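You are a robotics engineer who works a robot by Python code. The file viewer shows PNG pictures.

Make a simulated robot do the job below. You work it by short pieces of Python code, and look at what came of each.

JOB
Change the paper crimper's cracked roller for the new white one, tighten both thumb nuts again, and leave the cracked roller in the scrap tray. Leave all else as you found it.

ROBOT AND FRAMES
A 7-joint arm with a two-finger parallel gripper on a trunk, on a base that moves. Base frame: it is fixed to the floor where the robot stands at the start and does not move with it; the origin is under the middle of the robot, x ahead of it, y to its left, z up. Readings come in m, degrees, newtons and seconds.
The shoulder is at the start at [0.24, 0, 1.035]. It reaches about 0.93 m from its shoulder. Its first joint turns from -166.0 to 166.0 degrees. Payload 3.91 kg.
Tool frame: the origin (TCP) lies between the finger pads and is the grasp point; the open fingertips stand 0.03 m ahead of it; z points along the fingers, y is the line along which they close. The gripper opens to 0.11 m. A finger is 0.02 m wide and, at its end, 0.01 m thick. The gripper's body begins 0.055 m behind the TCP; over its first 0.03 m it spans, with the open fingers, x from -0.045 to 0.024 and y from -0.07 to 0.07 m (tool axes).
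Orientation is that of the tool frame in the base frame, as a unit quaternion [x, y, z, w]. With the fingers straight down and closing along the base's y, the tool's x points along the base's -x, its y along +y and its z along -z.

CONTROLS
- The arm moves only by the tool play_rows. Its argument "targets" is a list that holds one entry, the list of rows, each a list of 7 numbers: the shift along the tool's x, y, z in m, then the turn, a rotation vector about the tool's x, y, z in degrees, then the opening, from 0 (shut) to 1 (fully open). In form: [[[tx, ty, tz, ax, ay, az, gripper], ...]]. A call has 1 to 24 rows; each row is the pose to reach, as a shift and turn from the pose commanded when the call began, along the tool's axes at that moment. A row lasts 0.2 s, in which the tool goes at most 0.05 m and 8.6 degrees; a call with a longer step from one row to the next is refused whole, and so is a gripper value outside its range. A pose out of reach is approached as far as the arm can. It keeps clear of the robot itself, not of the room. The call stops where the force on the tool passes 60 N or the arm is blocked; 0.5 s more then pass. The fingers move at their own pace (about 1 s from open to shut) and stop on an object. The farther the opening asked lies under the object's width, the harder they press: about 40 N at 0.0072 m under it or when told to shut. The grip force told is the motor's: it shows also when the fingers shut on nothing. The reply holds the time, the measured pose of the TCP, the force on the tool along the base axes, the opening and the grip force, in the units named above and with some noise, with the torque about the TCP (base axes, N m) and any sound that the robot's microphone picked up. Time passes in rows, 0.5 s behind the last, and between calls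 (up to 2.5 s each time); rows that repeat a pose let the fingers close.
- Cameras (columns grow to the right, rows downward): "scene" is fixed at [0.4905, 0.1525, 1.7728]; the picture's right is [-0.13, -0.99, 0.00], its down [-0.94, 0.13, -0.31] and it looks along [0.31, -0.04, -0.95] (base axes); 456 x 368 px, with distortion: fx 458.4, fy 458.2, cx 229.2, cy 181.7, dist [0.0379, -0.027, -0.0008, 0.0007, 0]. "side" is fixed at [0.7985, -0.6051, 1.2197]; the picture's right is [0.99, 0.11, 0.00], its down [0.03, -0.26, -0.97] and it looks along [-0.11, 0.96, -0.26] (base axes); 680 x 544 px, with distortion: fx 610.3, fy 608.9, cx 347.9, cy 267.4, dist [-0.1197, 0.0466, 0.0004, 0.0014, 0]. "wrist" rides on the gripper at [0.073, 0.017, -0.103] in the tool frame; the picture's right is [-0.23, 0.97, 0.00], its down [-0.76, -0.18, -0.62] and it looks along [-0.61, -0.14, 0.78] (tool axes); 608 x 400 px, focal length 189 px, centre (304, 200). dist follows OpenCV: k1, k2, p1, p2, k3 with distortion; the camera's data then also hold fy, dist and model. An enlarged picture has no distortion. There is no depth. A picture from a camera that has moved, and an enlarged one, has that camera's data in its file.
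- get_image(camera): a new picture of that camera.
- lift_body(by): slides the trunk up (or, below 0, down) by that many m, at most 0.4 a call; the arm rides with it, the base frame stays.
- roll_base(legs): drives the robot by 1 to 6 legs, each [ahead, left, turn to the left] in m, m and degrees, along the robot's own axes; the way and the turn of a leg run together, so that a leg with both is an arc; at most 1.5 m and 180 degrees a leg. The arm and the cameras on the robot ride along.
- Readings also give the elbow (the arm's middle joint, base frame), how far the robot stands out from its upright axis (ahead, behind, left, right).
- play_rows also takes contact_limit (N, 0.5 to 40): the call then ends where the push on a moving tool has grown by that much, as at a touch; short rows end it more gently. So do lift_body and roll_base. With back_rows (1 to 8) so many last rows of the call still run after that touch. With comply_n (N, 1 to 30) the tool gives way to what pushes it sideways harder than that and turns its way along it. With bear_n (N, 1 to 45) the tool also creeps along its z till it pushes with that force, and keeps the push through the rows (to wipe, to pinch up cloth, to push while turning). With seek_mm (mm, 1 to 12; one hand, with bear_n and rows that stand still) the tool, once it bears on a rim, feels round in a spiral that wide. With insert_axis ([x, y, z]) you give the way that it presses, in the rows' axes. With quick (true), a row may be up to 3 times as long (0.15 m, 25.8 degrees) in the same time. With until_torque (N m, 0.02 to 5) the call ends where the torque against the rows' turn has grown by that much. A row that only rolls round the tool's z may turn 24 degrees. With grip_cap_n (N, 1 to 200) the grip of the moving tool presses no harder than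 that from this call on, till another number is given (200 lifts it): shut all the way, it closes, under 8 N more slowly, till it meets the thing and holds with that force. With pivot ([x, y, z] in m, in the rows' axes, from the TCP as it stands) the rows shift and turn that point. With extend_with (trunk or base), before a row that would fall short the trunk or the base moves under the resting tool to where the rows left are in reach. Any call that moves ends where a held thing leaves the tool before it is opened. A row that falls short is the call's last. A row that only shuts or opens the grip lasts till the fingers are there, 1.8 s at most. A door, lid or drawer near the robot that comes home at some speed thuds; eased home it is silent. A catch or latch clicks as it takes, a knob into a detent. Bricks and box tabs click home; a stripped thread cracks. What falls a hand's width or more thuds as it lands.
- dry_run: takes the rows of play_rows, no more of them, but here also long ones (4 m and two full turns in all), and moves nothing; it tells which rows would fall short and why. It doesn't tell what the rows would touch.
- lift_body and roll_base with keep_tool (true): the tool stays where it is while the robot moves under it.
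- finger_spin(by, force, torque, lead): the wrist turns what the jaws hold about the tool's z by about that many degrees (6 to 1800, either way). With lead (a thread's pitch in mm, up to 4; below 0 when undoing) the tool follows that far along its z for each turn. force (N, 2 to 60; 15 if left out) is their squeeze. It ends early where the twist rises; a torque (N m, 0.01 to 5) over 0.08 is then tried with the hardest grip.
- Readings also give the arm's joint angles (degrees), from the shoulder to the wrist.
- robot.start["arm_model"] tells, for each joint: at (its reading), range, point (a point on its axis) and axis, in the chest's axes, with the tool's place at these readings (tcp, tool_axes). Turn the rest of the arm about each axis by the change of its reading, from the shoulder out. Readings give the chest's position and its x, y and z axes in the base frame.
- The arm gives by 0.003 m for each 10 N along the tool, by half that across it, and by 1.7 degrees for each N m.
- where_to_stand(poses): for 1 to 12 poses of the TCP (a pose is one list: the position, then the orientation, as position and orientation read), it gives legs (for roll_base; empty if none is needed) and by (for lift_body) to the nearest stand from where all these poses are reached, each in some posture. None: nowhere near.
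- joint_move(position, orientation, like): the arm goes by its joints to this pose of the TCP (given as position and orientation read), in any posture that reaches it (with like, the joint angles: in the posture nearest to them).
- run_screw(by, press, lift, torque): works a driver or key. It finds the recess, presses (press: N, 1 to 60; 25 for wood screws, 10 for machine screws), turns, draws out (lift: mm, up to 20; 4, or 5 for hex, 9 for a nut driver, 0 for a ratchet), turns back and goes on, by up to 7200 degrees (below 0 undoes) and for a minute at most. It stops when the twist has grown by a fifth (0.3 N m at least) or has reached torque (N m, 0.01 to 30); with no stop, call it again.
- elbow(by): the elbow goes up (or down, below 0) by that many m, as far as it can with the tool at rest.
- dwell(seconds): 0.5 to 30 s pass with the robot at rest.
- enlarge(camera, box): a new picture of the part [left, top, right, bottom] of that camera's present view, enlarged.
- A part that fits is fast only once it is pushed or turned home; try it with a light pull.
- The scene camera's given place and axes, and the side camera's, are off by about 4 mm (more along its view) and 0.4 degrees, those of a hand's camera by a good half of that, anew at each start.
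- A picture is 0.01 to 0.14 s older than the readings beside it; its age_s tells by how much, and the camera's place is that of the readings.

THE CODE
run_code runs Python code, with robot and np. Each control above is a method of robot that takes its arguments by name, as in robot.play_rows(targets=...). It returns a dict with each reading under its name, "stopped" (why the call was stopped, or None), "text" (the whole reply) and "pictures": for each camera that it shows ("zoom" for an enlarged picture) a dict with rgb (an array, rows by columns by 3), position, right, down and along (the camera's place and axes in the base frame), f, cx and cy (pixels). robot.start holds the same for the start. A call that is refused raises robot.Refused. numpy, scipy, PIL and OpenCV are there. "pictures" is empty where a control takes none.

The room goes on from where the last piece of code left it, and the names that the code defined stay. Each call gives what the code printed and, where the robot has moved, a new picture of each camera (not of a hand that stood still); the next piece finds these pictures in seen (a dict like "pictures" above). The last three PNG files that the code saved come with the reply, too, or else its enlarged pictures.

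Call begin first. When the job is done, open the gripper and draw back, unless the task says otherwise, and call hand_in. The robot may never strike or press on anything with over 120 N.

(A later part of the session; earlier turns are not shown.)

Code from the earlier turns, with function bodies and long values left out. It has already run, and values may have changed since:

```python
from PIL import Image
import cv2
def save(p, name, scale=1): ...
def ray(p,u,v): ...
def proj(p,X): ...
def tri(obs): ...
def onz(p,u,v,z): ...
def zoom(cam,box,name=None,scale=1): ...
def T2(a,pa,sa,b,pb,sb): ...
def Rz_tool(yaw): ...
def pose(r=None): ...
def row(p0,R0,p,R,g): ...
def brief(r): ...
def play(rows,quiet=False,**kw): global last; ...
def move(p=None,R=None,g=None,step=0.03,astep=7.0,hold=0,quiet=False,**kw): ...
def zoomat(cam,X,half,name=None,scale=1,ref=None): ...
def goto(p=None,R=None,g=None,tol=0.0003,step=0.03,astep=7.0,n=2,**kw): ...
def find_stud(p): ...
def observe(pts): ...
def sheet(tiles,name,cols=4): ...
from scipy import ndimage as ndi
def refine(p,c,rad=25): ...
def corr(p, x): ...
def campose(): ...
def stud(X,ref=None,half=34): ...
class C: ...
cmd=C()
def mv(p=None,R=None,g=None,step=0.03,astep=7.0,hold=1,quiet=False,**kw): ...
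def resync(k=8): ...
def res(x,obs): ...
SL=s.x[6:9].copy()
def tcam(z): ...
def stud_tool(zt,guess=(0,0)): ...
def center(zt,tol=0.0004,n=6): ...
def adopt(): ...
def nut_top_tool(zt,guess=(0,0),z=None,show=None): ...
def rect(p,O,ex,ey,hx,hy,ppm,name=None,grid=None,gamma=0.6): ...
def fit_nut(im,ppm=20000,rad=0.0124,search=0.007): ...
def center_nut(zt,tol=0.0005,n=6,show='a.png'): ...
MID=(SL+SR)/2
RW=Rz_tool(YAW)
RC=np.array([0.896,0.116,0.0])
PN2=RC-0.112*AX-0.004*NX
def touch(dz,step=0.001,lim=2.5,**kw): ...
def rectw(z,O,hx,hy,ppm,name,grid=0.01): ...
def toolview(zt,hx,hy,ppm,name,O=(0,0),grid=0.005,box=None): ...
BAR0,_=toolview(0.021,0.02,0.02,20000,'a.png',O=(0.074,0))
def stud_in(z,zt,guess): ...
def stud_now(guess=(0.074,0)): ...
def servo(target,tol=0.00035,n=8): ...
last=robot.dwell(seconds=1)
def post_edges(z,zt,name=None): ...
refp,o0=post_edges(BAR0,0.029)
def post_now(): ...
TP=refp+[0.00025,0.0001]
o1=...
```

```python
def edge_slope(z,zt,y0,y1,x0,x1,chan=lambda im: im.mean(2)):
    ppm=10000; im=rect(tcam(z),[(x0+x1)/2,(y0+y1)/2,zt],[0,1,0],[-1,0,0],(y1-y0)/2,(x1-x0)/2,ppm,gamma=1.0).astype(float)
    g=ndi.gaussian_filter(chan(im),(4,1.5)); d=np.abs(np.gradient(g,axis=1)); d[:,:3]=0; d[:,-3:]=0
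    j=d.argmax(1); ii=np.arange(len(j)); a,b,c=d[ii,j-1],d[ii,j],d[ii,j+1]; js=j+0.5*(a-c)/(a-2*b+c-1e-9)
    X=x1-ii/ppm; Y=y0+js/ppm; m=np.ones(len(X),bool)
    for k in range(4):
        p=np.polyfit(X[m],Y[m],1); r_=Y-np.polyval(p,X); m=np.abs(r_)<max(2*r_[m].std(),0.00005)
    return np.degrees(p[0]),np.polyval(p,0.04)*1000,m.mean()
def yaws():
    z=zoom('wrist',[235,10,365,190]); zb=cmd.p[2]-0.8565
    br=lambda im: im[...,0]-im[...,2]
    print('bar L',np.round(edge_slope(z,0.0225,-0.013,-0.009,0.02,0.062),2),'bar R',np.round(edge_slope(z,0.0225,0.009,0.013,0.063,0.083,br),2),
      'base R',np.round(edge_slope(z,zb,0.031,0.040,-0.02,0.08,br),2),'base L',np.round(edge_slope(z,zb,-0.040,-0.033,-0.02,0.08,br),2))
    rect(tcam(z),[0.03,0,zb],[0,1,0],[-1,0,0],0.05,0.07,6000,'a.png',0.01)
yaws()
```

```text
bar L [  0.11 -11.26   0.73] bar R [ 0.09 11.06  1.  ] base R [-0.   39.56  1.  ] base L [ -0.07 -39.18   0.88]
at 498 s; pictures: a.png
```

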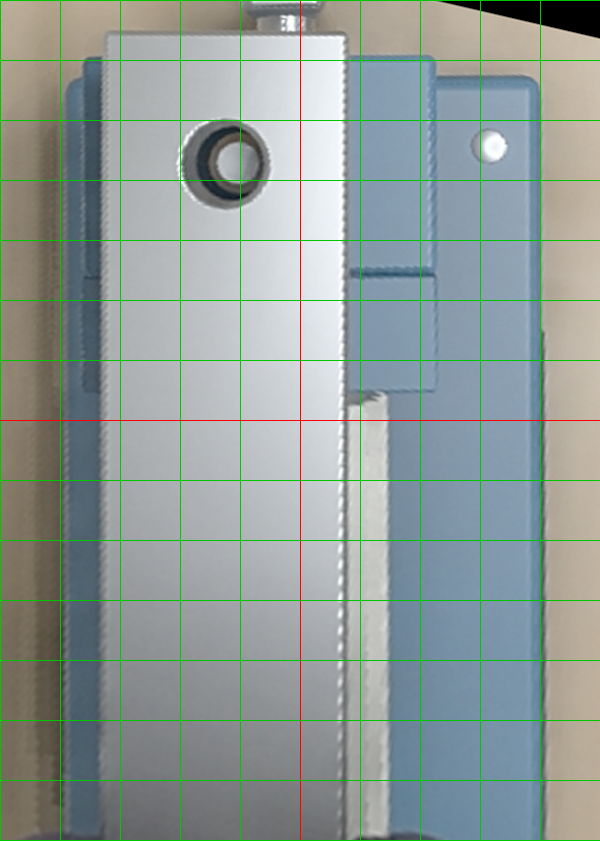

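```python
r=touch(-0.012,lim=5)
print((post_now()[0]-TP)*1000)
if not r['stopped']:
    r=touch(-0.017,lim=6)
last=robot.dwell(seconds=1); brief(last); print(last['mean force'])
print((post_now()[0]-TP)*1000)
toolview(0.0225,0.02,0.02,20000,'b.png',O=(0.074,0));
zoom('side',[320,300,440,396],'c.png',1.5);
```

```text
t 501.0 pos [0.7439 0.053  0.9753] yaw -72.75 z [ 0. -0. -1.] F [0.2, 0.7, -2.0] T [0.02, 0.0, 0.01] w 0.0214 gf 31.3 stop None 
   read-cmd mm [-0.3 -0.5 -0.7] deg [ 0.    0.   -0.24]
[ 0.2  -0.85]
t 505.0 pos [0.7446 0.0531 0.9639] yaw -72.75 z [ 0. -0. -1.] F [-0.7, 0.4, -2.4] T [-0.04, -0.02, 0.04] w 0.0214 gf 31.1 stop stopped in row 17: the force on the tool changed by as much as was asked; the commanded pose now lies on the row's line, as far along as the tool got 
t 506.0 pos [0.7446 0.053  0.964 ] yaw -72.75 z [ 0. -0. -1.] F [-1.4, -0.5, -2.5] T [-0.02, 0.03, 0.02] w 0.0214 gf 31.7 stop None 
[-0.23, -0.12, -2.52]
[0.1  0.15]
at 506 s; pictures: scene, wrist, side, b.png, c.png
```

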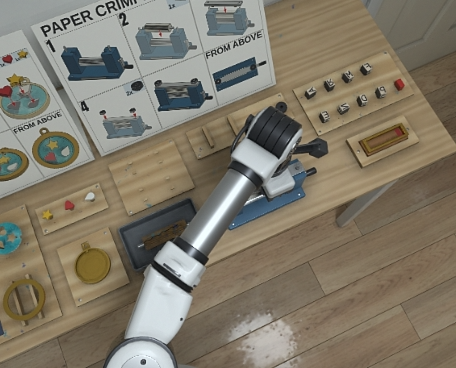

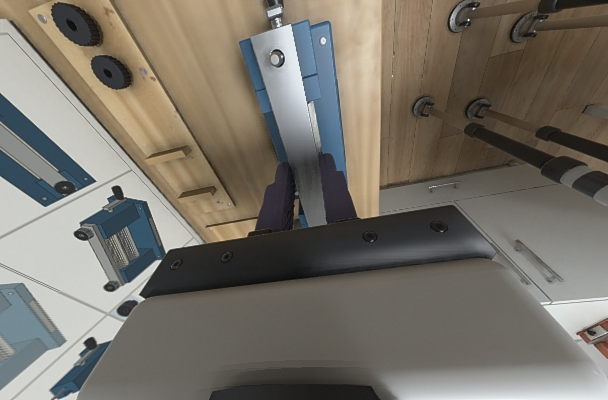

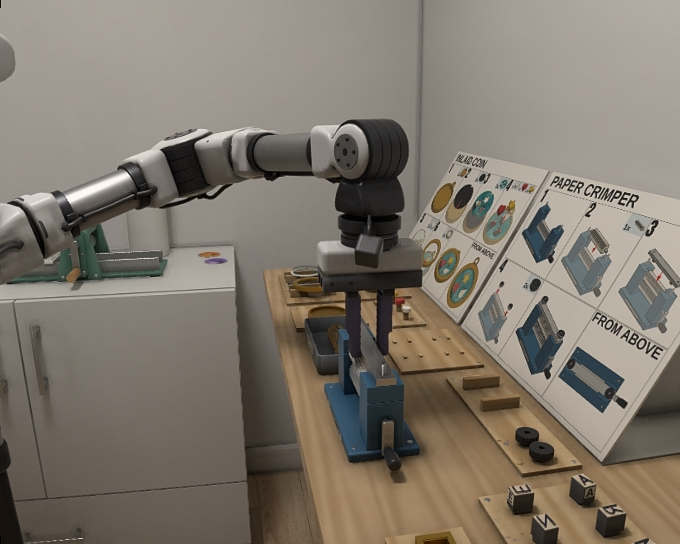

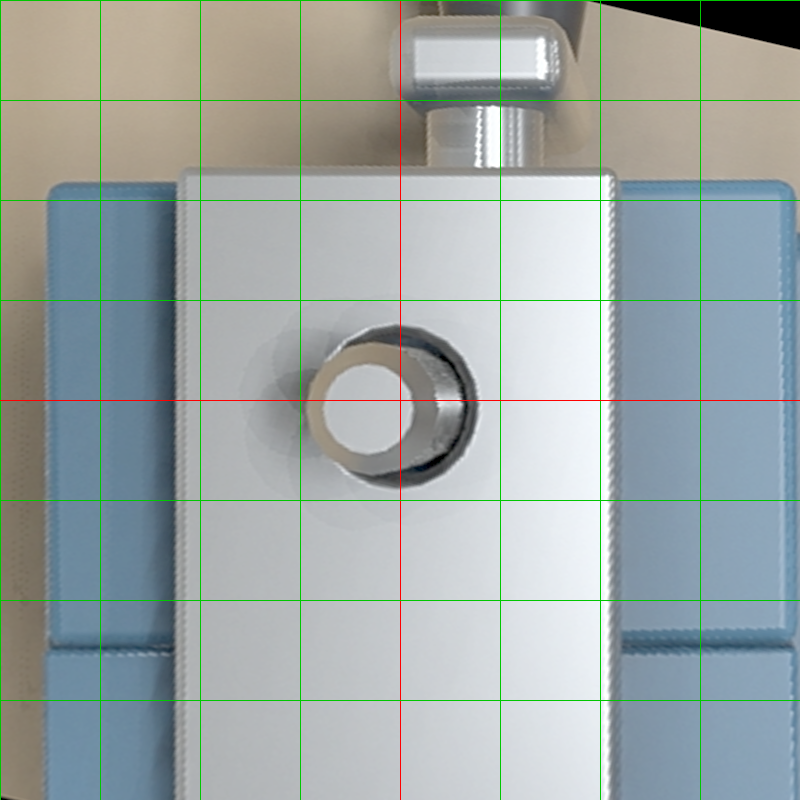

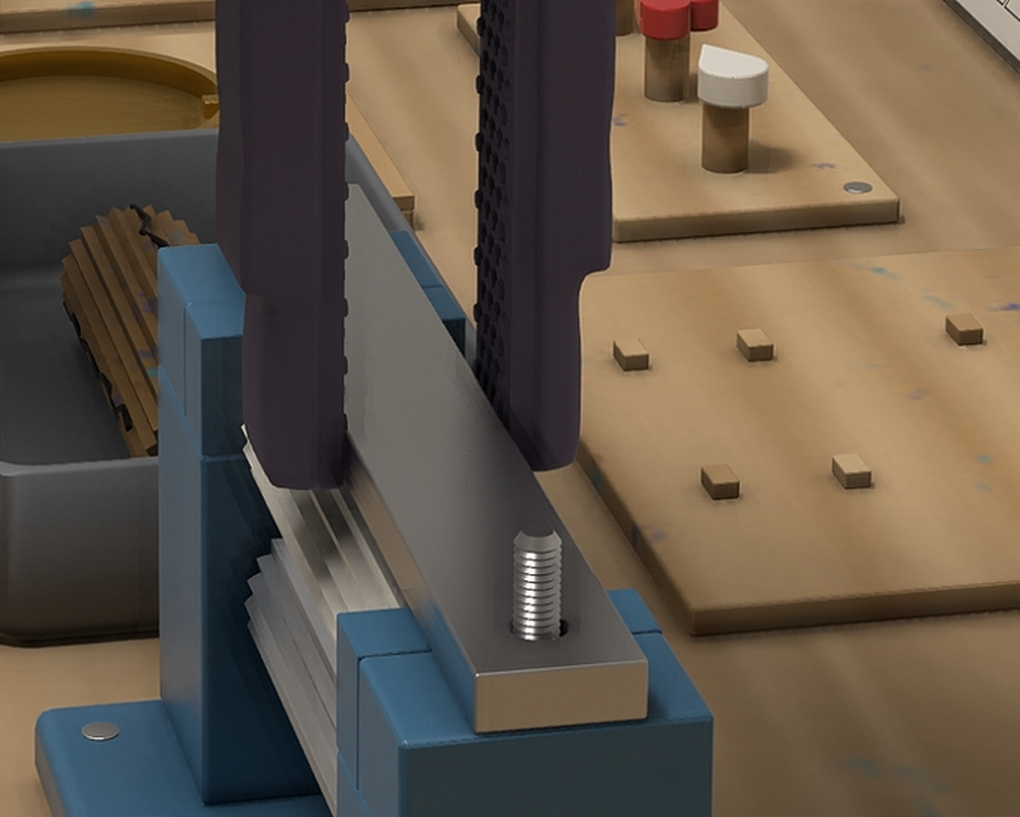

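```python
mv(g=0.33,hold=5)
mv([MID[0],MID[1],1.012],RW,step=0.008)
D10=zoom('side',[320,300,440,396],'c.png',1.5)
mv([PN2[0],PN2[1],1.012],RW,step=0.02)
mv([PN2[0],PN2[1],0.905],RW,step=0.012)
resync(4)
center_nut(0.905-0.8655,tol=0.001,n=3)
r=mv([cmd.p[0],cmd.p[1],0.885],RW,step=0.003,hold=2,contact_limit=4)
center_nut(0.0195)
zoom('side',[475,395,595,491],'b.png',1.5);
```

```text
t 507.7 pos [0.7446 0.053  0.964 ] yaw -72.75 z [ 0. -0. -1.] F [-0.7, -0.8, -0.2] T [0.02, 0.03, 0.0] w 0.0363 gf 0.0 stop None 
   read-cmd mm [ 0.4 -0.5  0.1] deg [ 0.    0.   -0.24]
t 509.5 pos [0.7425 0.0527 1.0112] yaw -72.75 z [ 0. -0. -1.] F [0.6, -0.5, -0.1] T [0.0, 0.02, 0.01] w 0.0363 gf 0.0 stop None 
   read-cmd mm [-1.1 -1.2 -0.8] deg [-0.    0.   -0.24]
t 512.1 pos [0.9264 0.0075 1.0103] yaw -72.75 z [-0.0012 -0.0016 -1.    ] F [0.6, -0.2, 0.1] T [0.0, 0.0, -0.04] w 0.0363 gf 0.1 stop None 
   read-cmd mm [ 0.6 -0.5 -1.7] deg [-0.09  0.07 -0.24]
t 514.2 pos [0.9247 0.0078 0.9014] yaw -72.75 z [-0.0016  0.0012 -1.    ] F [-1.1, 0.1, 0.4] T [-0.04, 0.03, 0.03] w 0.0363 gf 0.0 stop None 
   read-cmd mm [-1.1 -0.2 -3.6] deg [ 0.07  0.09 -0.24]
resync [-0.32 -0.59 -1.5 ] [-0.01  0.04 -0.24]
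  off [-1.7  -1.45] 167
  off [0.45 0.  ] 179
t 516.8 pos [0.9269 0.0098 0.885 ] yaw -72.18 z [-0.0028 -0.0004 -1.    ] F [0.4, -0.8, 0.3] T [0.05, 0.02, 0.02] w 0.0363 gf 0.0 stop None 
   read-cmd mm [0.5 0.4 0. ] deg [-0.02  0.16  0.33]
  off [1.95 1.8 ] 195
  off [0.6  0.05] 193
  off [ 0.55 -0.05] 195
  off [-0.85  0.35] 188
  off [0.15 0.85] 196
  off [ 0.85 -0.75] 190
at 520 s; pictures: scene, wrist, side, c.png, a.png, b.png
```

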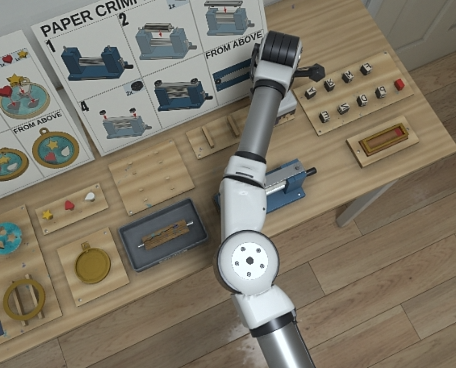

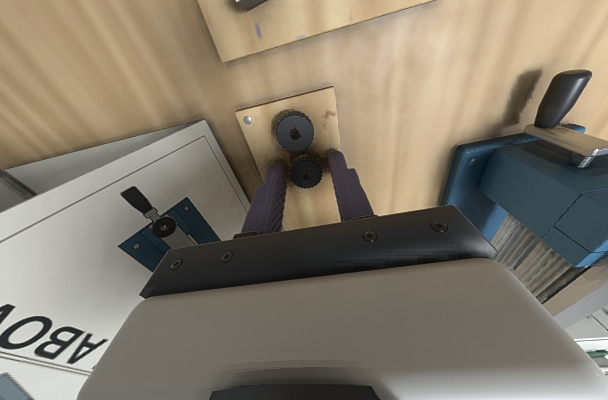

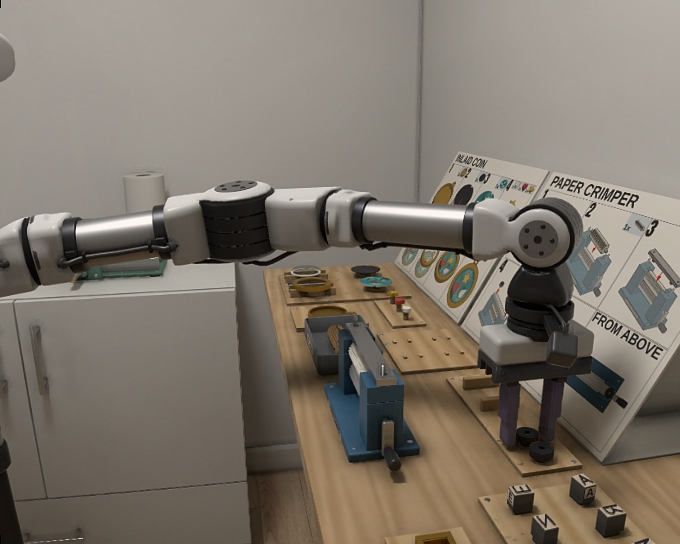

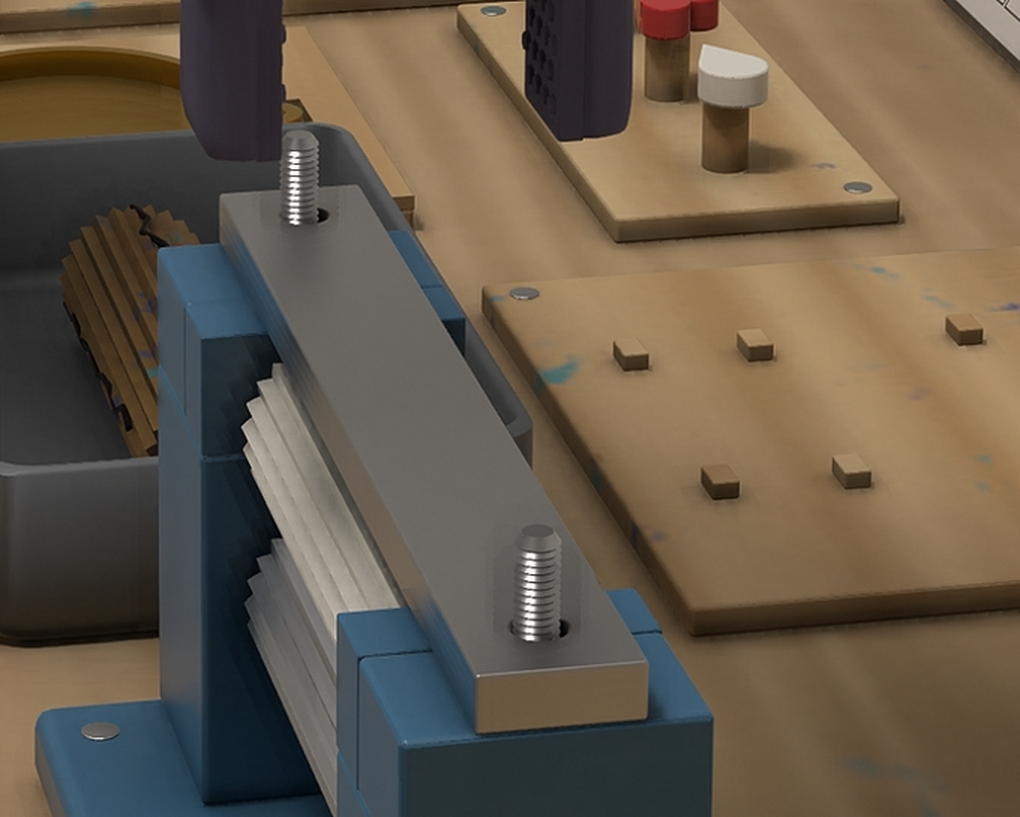

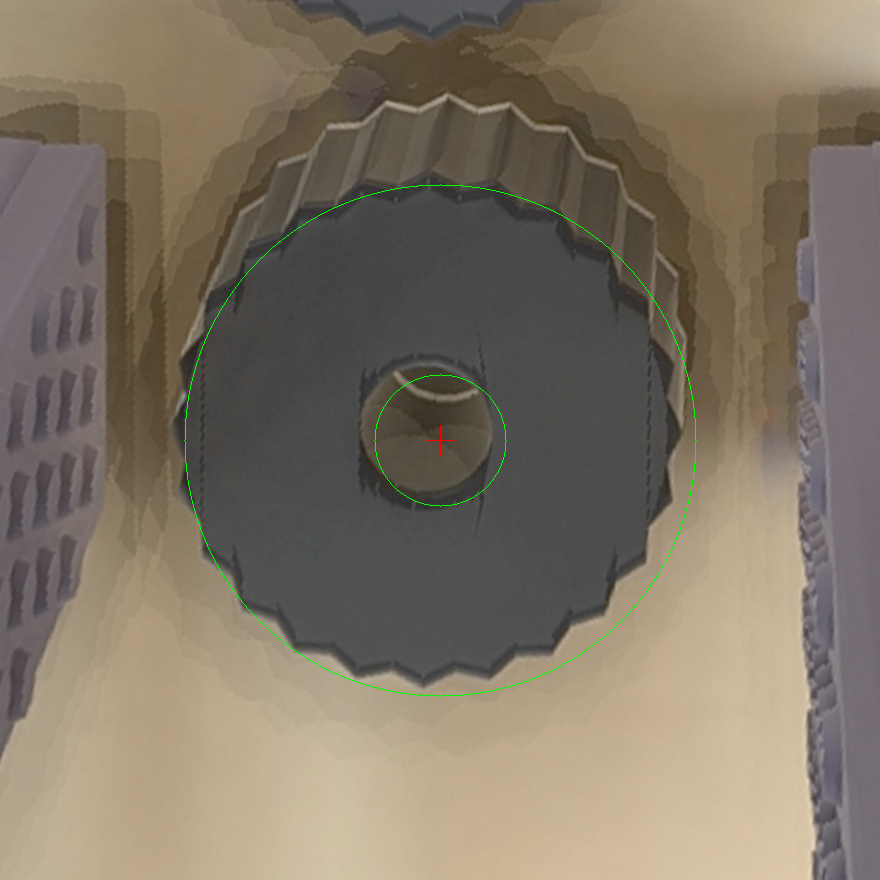

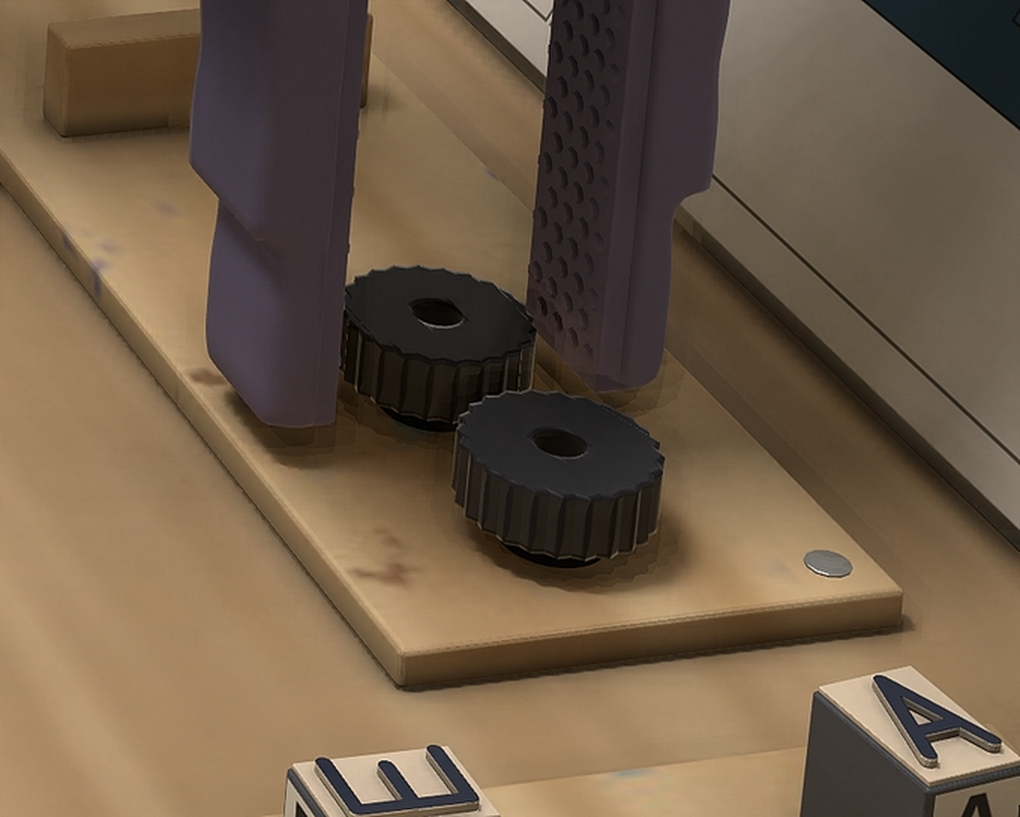

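```python
mv(g=0.0,hold=7,grip_cap_n=18)
last=robot.dwell(seconds=0.5); brief(last)
mv(cmd.p+[0,0,0.025],step=0.005)
mv([cmd.p[0],cmd.p[1],1.02],step=0.012)
mv([SL[0],SL[1],1.02],RW,step=0.018)
mv(hold=1); resync(3)
mv([SL[0],SL[1],1.02],RW,hold=2)
NUT,sc_=fit_nut(nut_top_tool(0.0205,show='a.png')); print('nut in hand',NUT*1000,sc_)
X,rr,sc_,im=stud_now((0,0)); print('stud',X*1000,rr,sc_); Image.fromarray(im).save('b.png')
zoom('side',[306,255,406,335],'c.png',1.5);
```

```text
t 523.1 pos [0.9257 0.0083 0.886 ] yaw -72.18 z [-0.0016  0.0012 -1.    ] F [0.1, 0.1, -0.2] T [0.0, -0.02, 0.01] w 0.0244 gf 14.9 stop None 
   read-cmd mm [1.  1.7 1. ] deg [0.07 0.09 0.33]
t 523.6 pos [0.9257 0.0083 0.886 ] yaw -72.18 z [-0.0016  0.0012 -1.    ] F [-0.8, 0.2, 0.6] T [0.03, 0.0, -0.02] w 0.0244 gf 15.4 stop None 
t 524.9 pos [0.9233 0.0063 0.9103] yaw -72.18 z [-0.0016  0.0012 -1.    ] F [0.2, 0.9, -0.4] T [0.02, 0.02, 0.01] w 0.0244 gf 16.1 stop None 
   read-cmd mm [-1.4 -0.3  0.3] deg [0.07 0.09 0.33]
t 527.3 pos [0.9244 0.0054 1.0197] yaw -72.27 z [-0.0016  0.0012 -1.    ] F [-0.6, -0.1, -0.2] T [0.02, -0.01, 0.01] w 0.0244 gf 15.5 stop None 
   read-cmd mm [-0.3 -1.2 -0.3] deg [0.07 0.09 0.24]
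t 530.6 pos [0.7224 0.1234 1.0214] yaw -72.34 z [ 0.0028  0.0004 -1.    ] F [-0.1, 0.4, -0.5] T [0.0, 0.0, -0.01] w 0.0244 gf 15.1 stop None 
   read-cmd mm [ 1.1 -1.3  1.4] deg [ 0.02 -0.16  0.17]
t 531.1 pos [0.7226 0.1235 1.0216] yaw -72.34 z [ 0.0028  0.0004 -1.    ] F [0.3, -0.1, -0.1] T [0.03, 0.03, -0.02] w 0.0244 gf 14.6 stop None 
   read-cmd mm [ 1.3 -1.2  1.6] deg [ 0.02 -0.16  0.17]
resync [ 0.69 -1.2   0.9 ] [ 0.04 -0.08  0.2 ]
t 531.8 pos [0.7217 0.1244 1.0208] yaw -72.34 z [ 0.0028  0.0004 -1.    ] F [0.0, 0.8, -0.2] T [0.0, 0.0, -0.03] w 0.0244 gf 15.1 stop None 
   read-cmd mm [ 0.4 -0.3  0.8] deg [ 0.02 -0.16  0.17]
nut in hand [-0.2 -0.3] 153.53850063150747
stud [-3.925 -1.65 ] 0.00205 676.9415
at 532 s; pictures: scene, wrist, side, a.png, b.png, c.png
```

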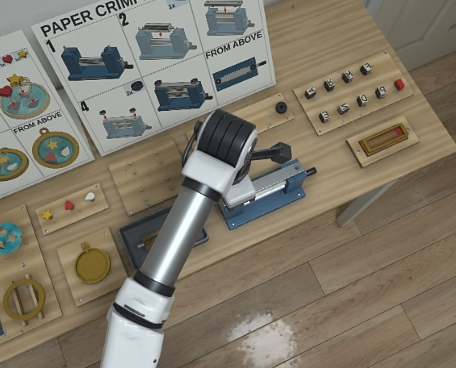

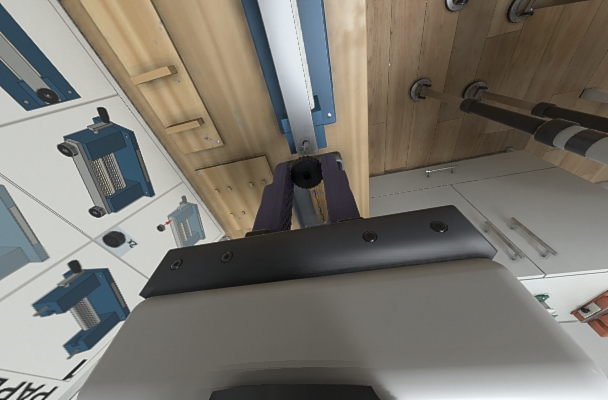

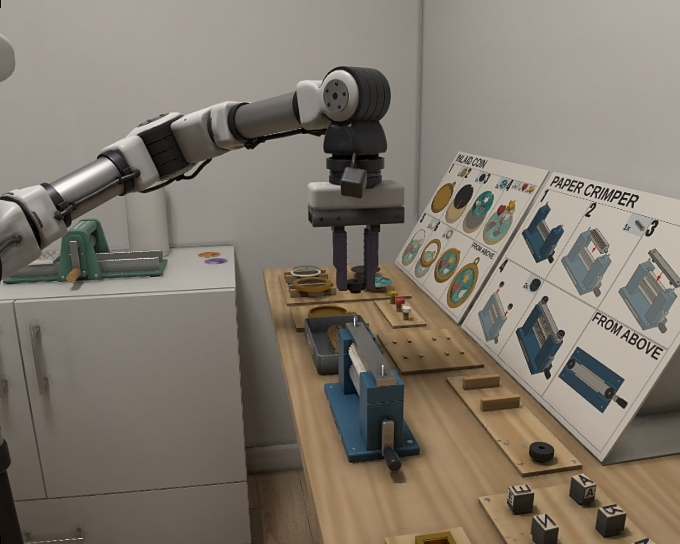

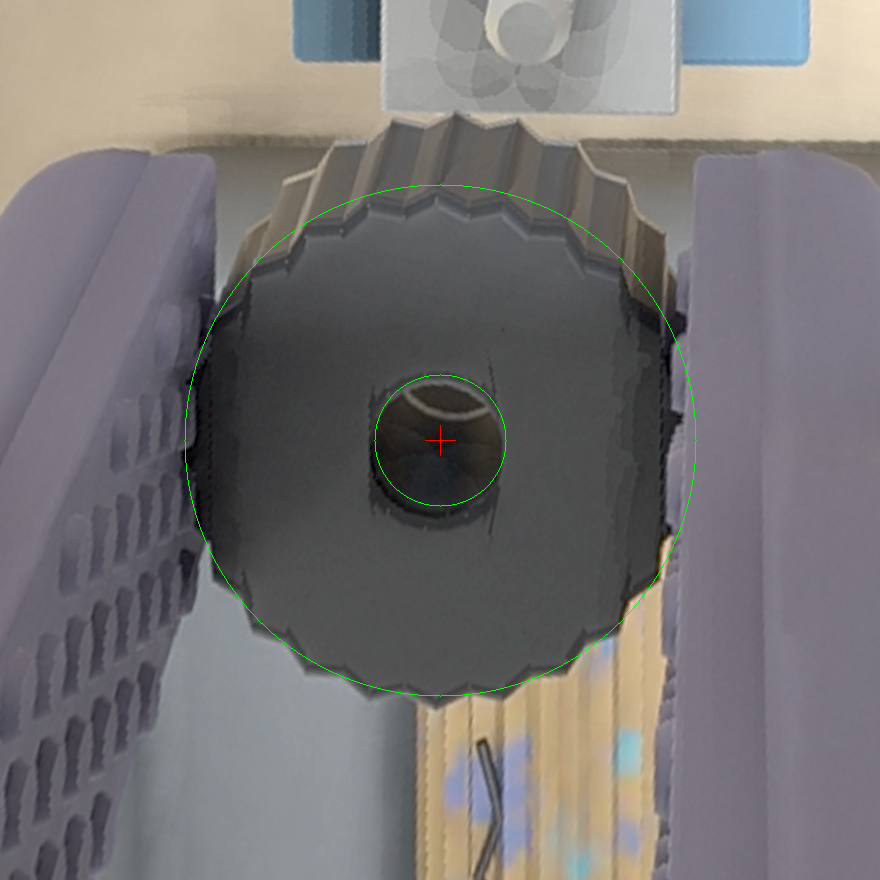

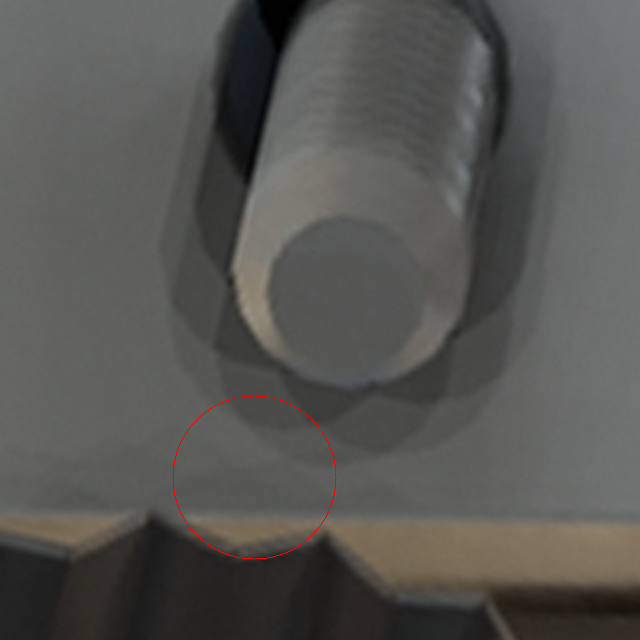

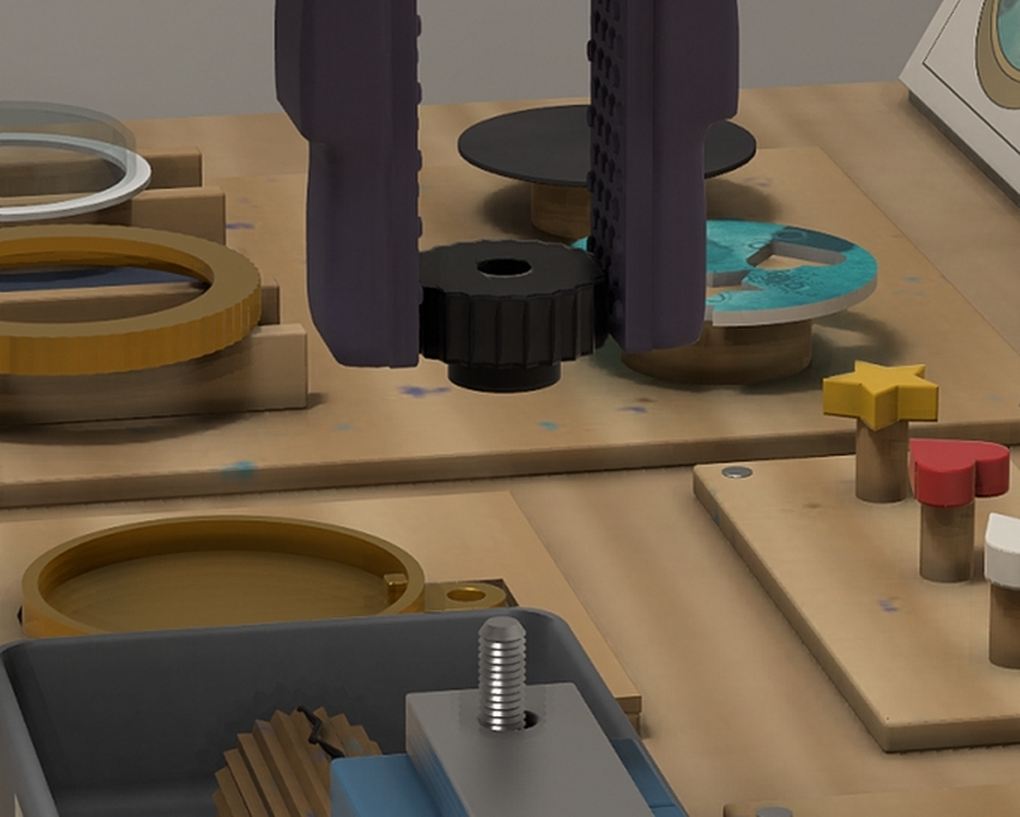

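```python
mv(np.r_[cmd.p[:2],0.992]+cmd.R@np.array([0.0006,0.0007,0]),RW,step=0.005,hold=2,contact_limit=4)
zoom('side',[321,290,391,346],'c.png',1.5);
toolview(cmd.p[2]-0.933,0.025,0.025,16000,'b.png',O=(0.015,0));
```

```text
t 533.6 pos [0.7201 0.125  0.9909] yaw -72.34 z [ 0.0028  0.0004 -1.    ] F [-0.2, 0.0, 0.1] T [-0.01, -0.02, -0.02] w 0.0244 gf 15.1 stop None 
   read-cmd mm [-0.7  1.1 -1.1] deg [ 0.02 -0.16  0.17]
at 534 s; pictures: scene, wrist, side, c.png, b.png
```

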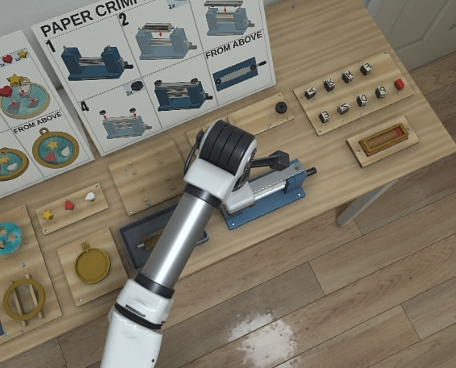

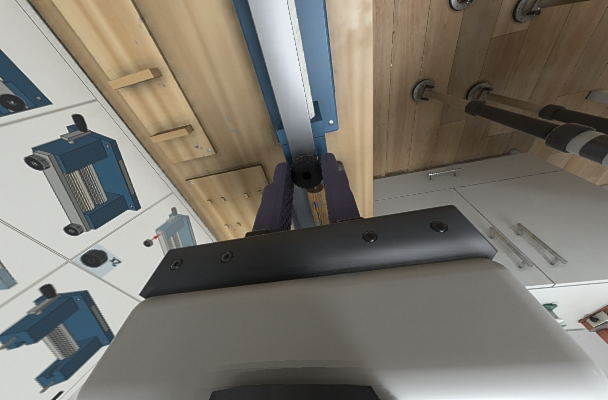

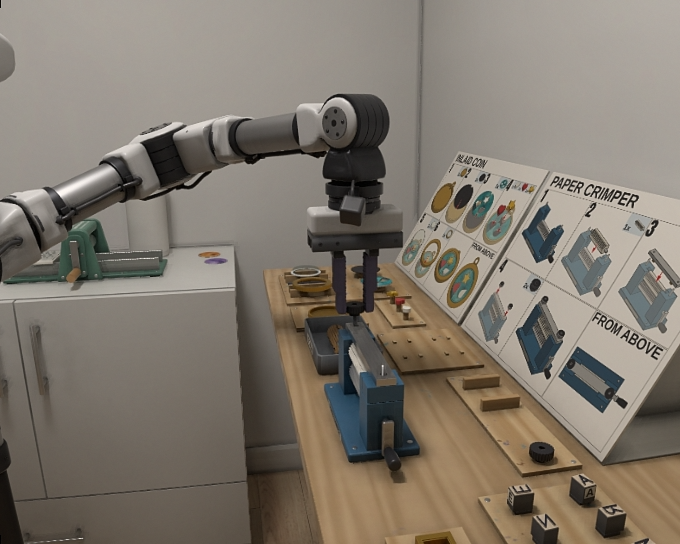

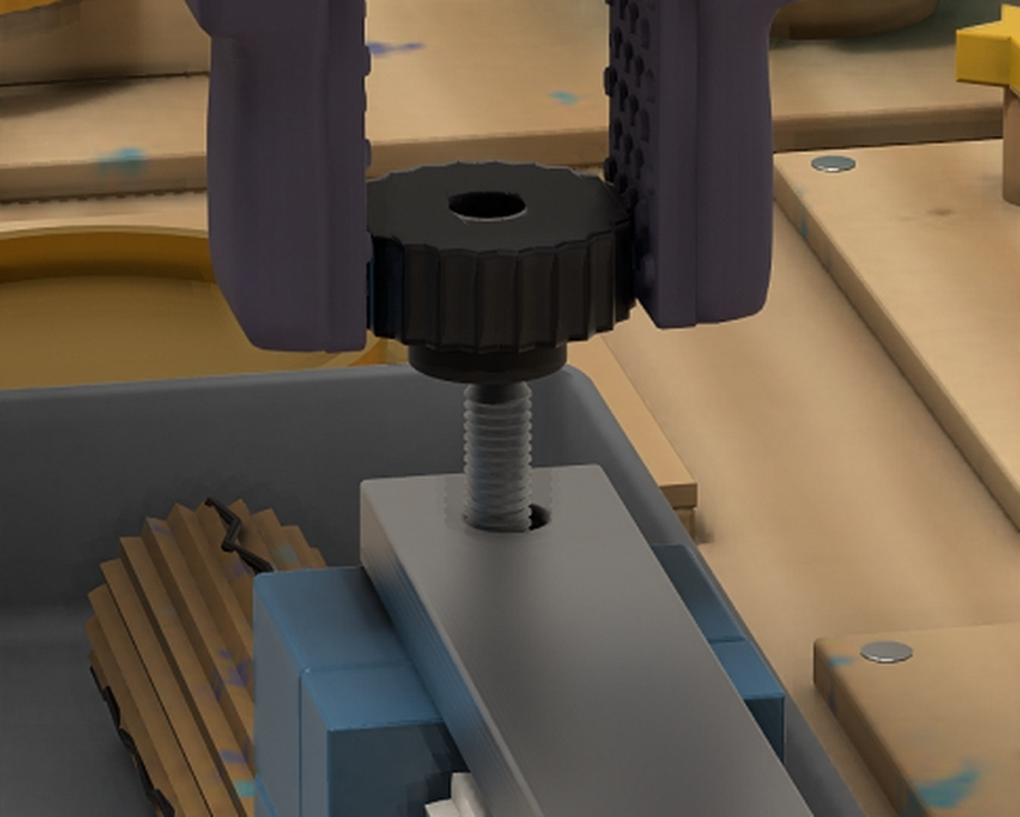

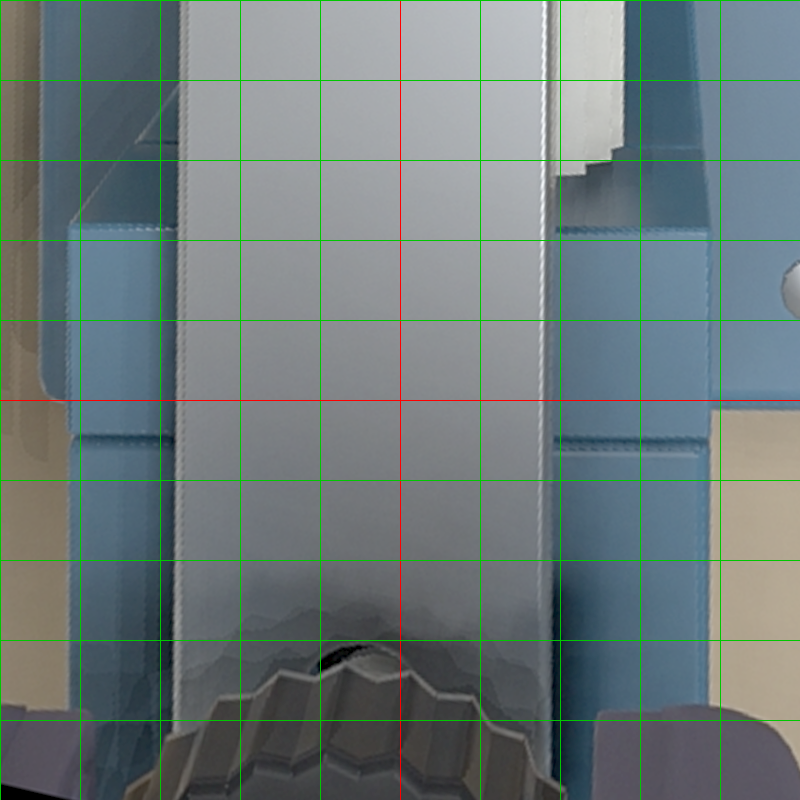

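```python
mv(cmd.p+cmd.R@np.array([0.0,-0.0005,0]),hold=1)
r=touch(-0.017,lim=4)
last=robot.dwell(seconds=1); brief(last); print(last['mean force'])
zoom('side',[321,290,391,346],'c.png',1.5);
print(fit_nut(nut_top_tool(0.0205,show='a.png')))
```

```text
t 534.1 pos [0.72   0.1249 0.991 ] yaw -72.34 z [ 0.0028  0.0004 -1.    ] F [1.0, -0.1, 0.1] T [0.01, 0.0, 0.01] w 0.0244 gf 14.8 stop None 
   read-cmd mm [-1.3  0.9 -1. ] deg [ 0.02 -0.16  0.17]
t 535.6 pos [0.7193 0.1241 0.9895] yaw -72.34 z [ 0.0028  0.0004 -1.    ] F [0.2, 0.4, -0.3] T [-0.01, 0.0, 0.01] w 0.0244 gf 15.2 stop stopped in row 5: the force on the tool changed by as much as was asked; the commanded pose now lies on the row's line, as far along as the tool got 
t 536.6 pos [0.7193 0.124  0.9896] yaw -72.34 z [ 0.0028  0.0004 -1.    ] F [0.0, 0.3, 0.2] T [0.0, -0.04, -0.03] w 0.0244 gf 14.9 stop None 
[0.03, 0.1, 0.45]
(array([-0.0003, -0.0003]), np.float64(139.24700273610654))
at 537 s; pictures: scene, wrist, side, c.png, a.png
```

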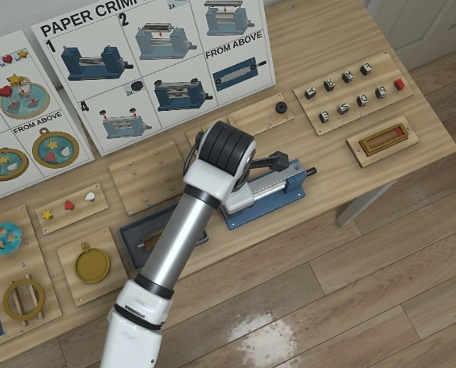

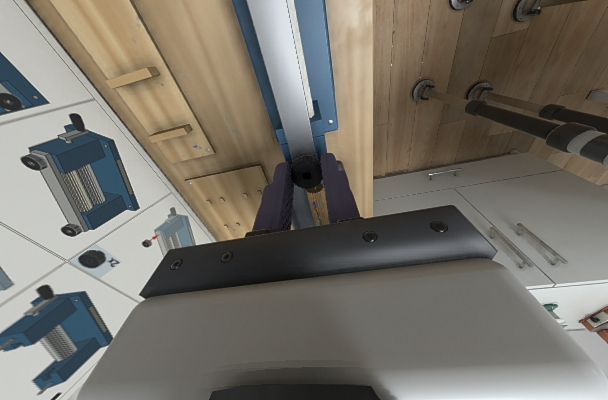

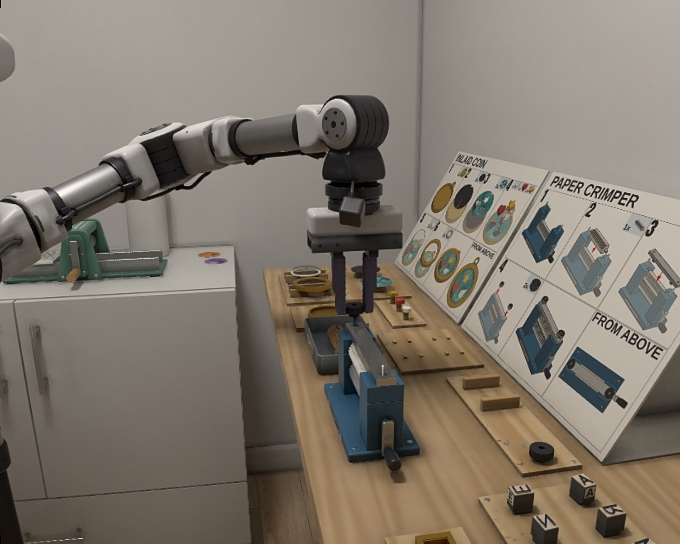

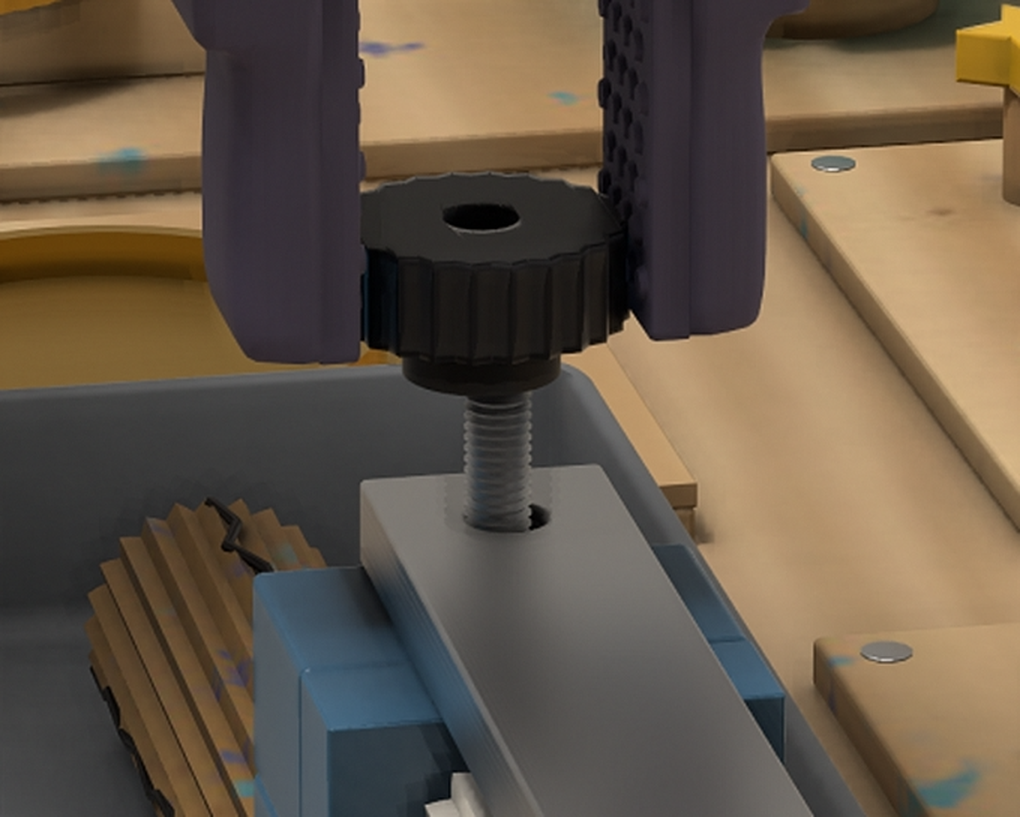

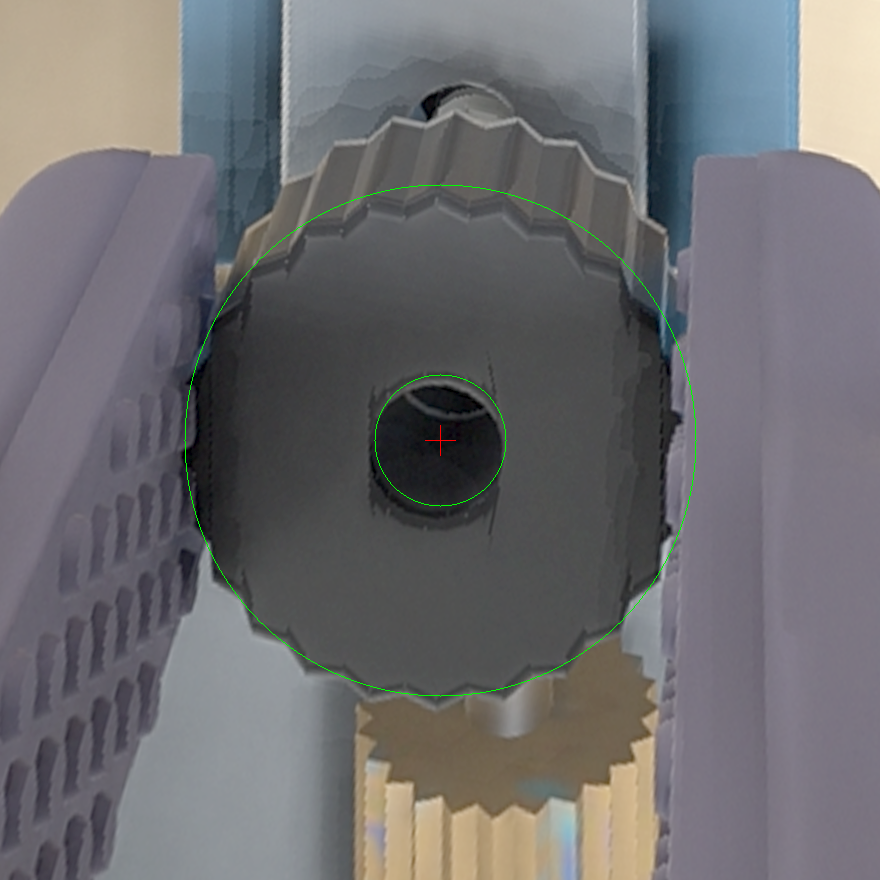

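```python
mv(cmd.p+[0,0,0.001]+cmd.R@np.array([0.0,-0.0012,0]),hold=2)
zoom('side',[321,290,391,346],'c.png',1.5);
toolview(cmd.p[2]-0.933,0.025,0.025,16000,'b.png',O=(0.015,0));
```

```text
t 537.2 pos [0.7212 0.1258 0.9901] yaw -72.34 z [ 0.0028  0.0004 -1.    ] F [0.1, 0.5, 0.4] T [0.0, 0.02, -0.01] w 0.0244 gf 15.3 stop None 
   read-cmd mm [-1.3  1.4 -0.4] deg [ 0.02 -0.16  0.17]
at 537 s; pictures: scene, wrist, side, c.png, b.png
```

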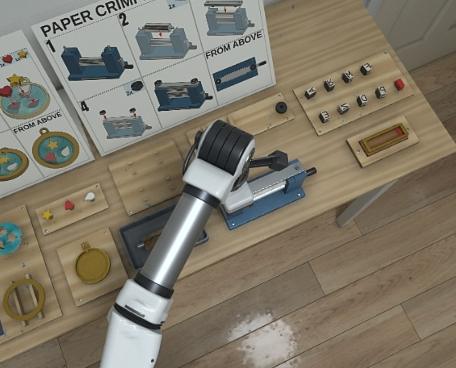

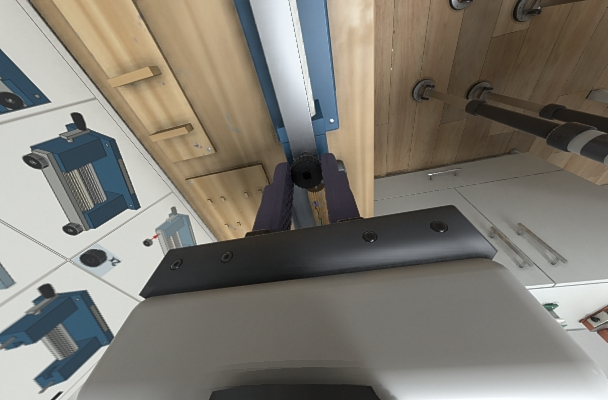

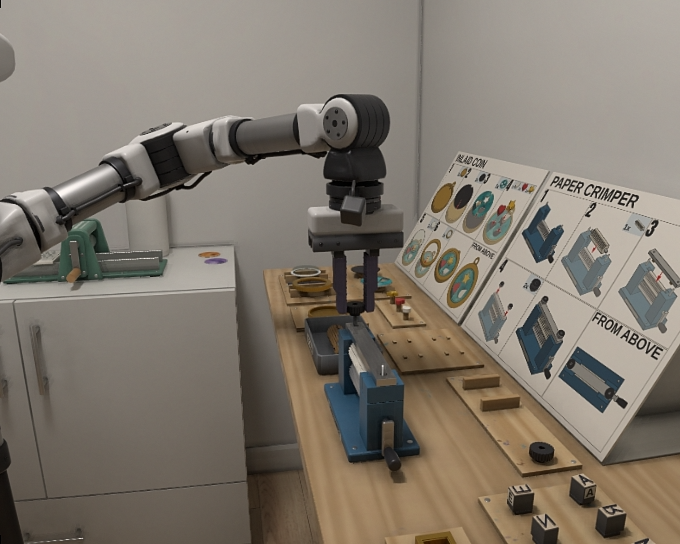

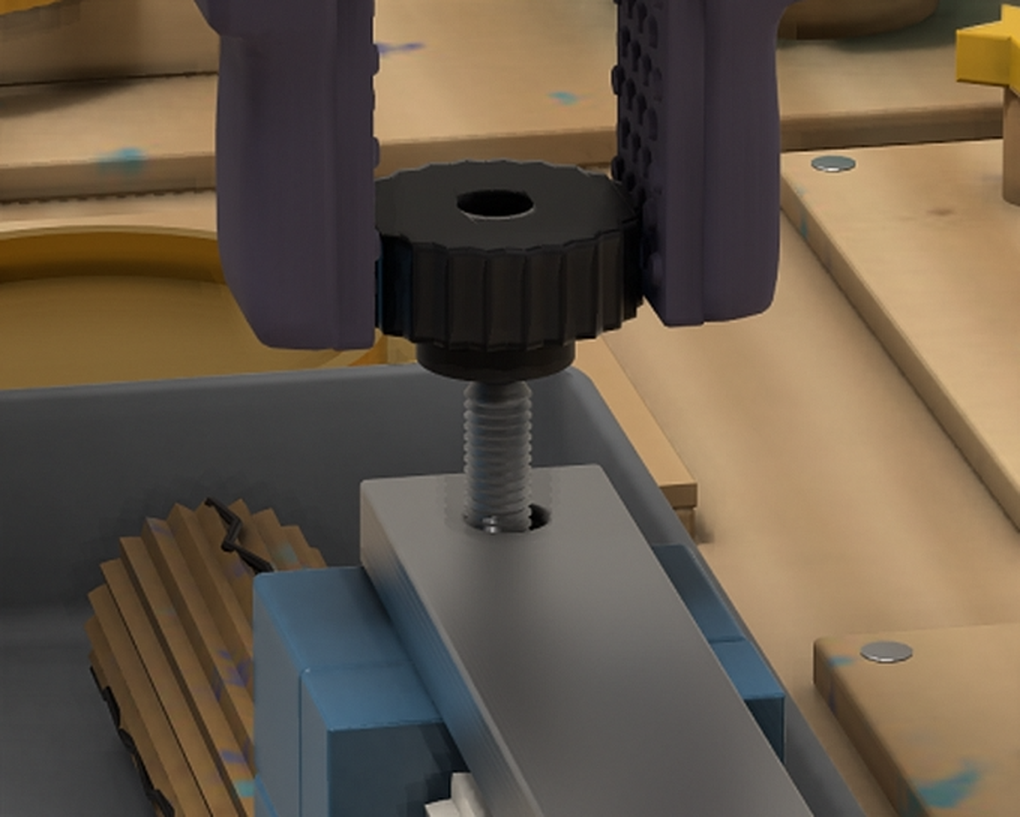

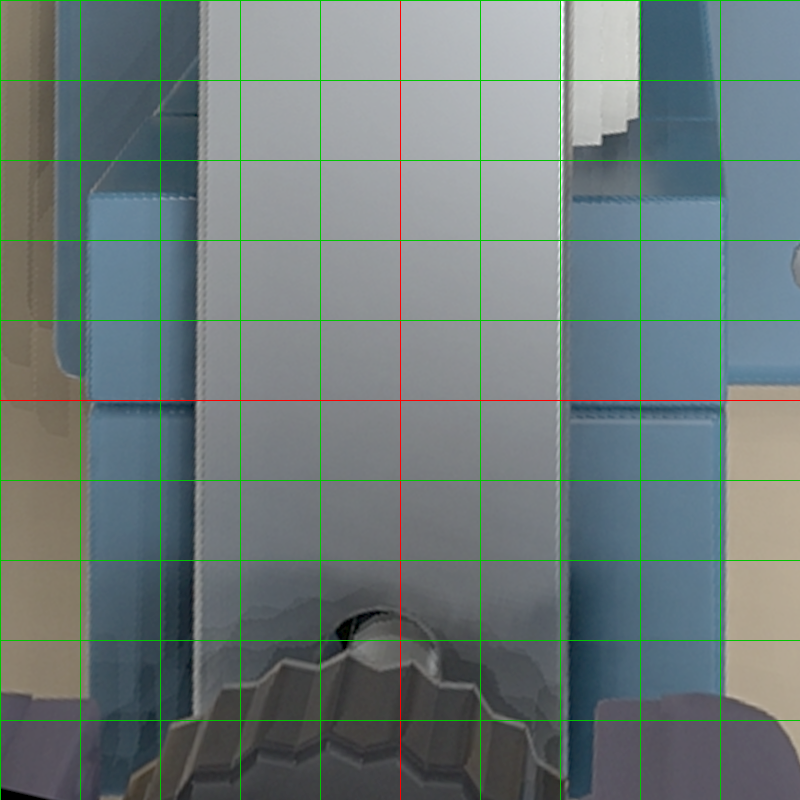

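```python
mv(cmd.p+cmd.R@np.array([0.0014,0.0003,0]),hold=2)
toolview(0.0583,0.025,0.025,16000,'b.png',O=(0.015,0));
r=touch(-0.016,lim=5)
last=robot.dwell(seconds=1); brief(last); print(last['mean force'])
zoom('side',[321,290,391,346],'c.png',1.5);
print(fit_nut(nut_top_tool(0.0205,show='a.png')))
```

```text
t 537.9 pos [0.7219 0.1227 0.9896] yaw -72.34 z [ 0.0028  0.0004 -1.    ] F [1.0, 0.1, -0.2] T [-0.04, 0.01, 0.0] w 0.0244 gf 15.6 stop None 
   read-cmd mm [-0.7 -0.3 -0.9] deg [ 0.02 -0.16  0.17]
t 541.3 pos [0.7198 0.1238 0.9809] yaw -72.34 z [ 0.0028  0.0004 -1.    ] F [0.3, -0.4, 0.7] T [0.01, 0.0, 0.0] w 0.0244 gf 15.0 stop stopped in row 14: the force on the tool changed by as much as was asked; the commanded pose now lies on the row's line, as far along as the tool got 
t 542.3 pos [0.7197 0.1238 0.9809] yaw -72.34 z [ 0.0044 -0.0007 -1.    ] F [2.1, -0.1, 0.2] T [0.0, -0.03, -0.02] w 0.0244 gf 15.4 stop None 
[2.41, 0.17, 0.2]
(array([-0.    , -0.0003]), np.float64(130.36416713036596))
at 542 s; pictures: scene, wrist, side, b.png, c.png, a.png
```

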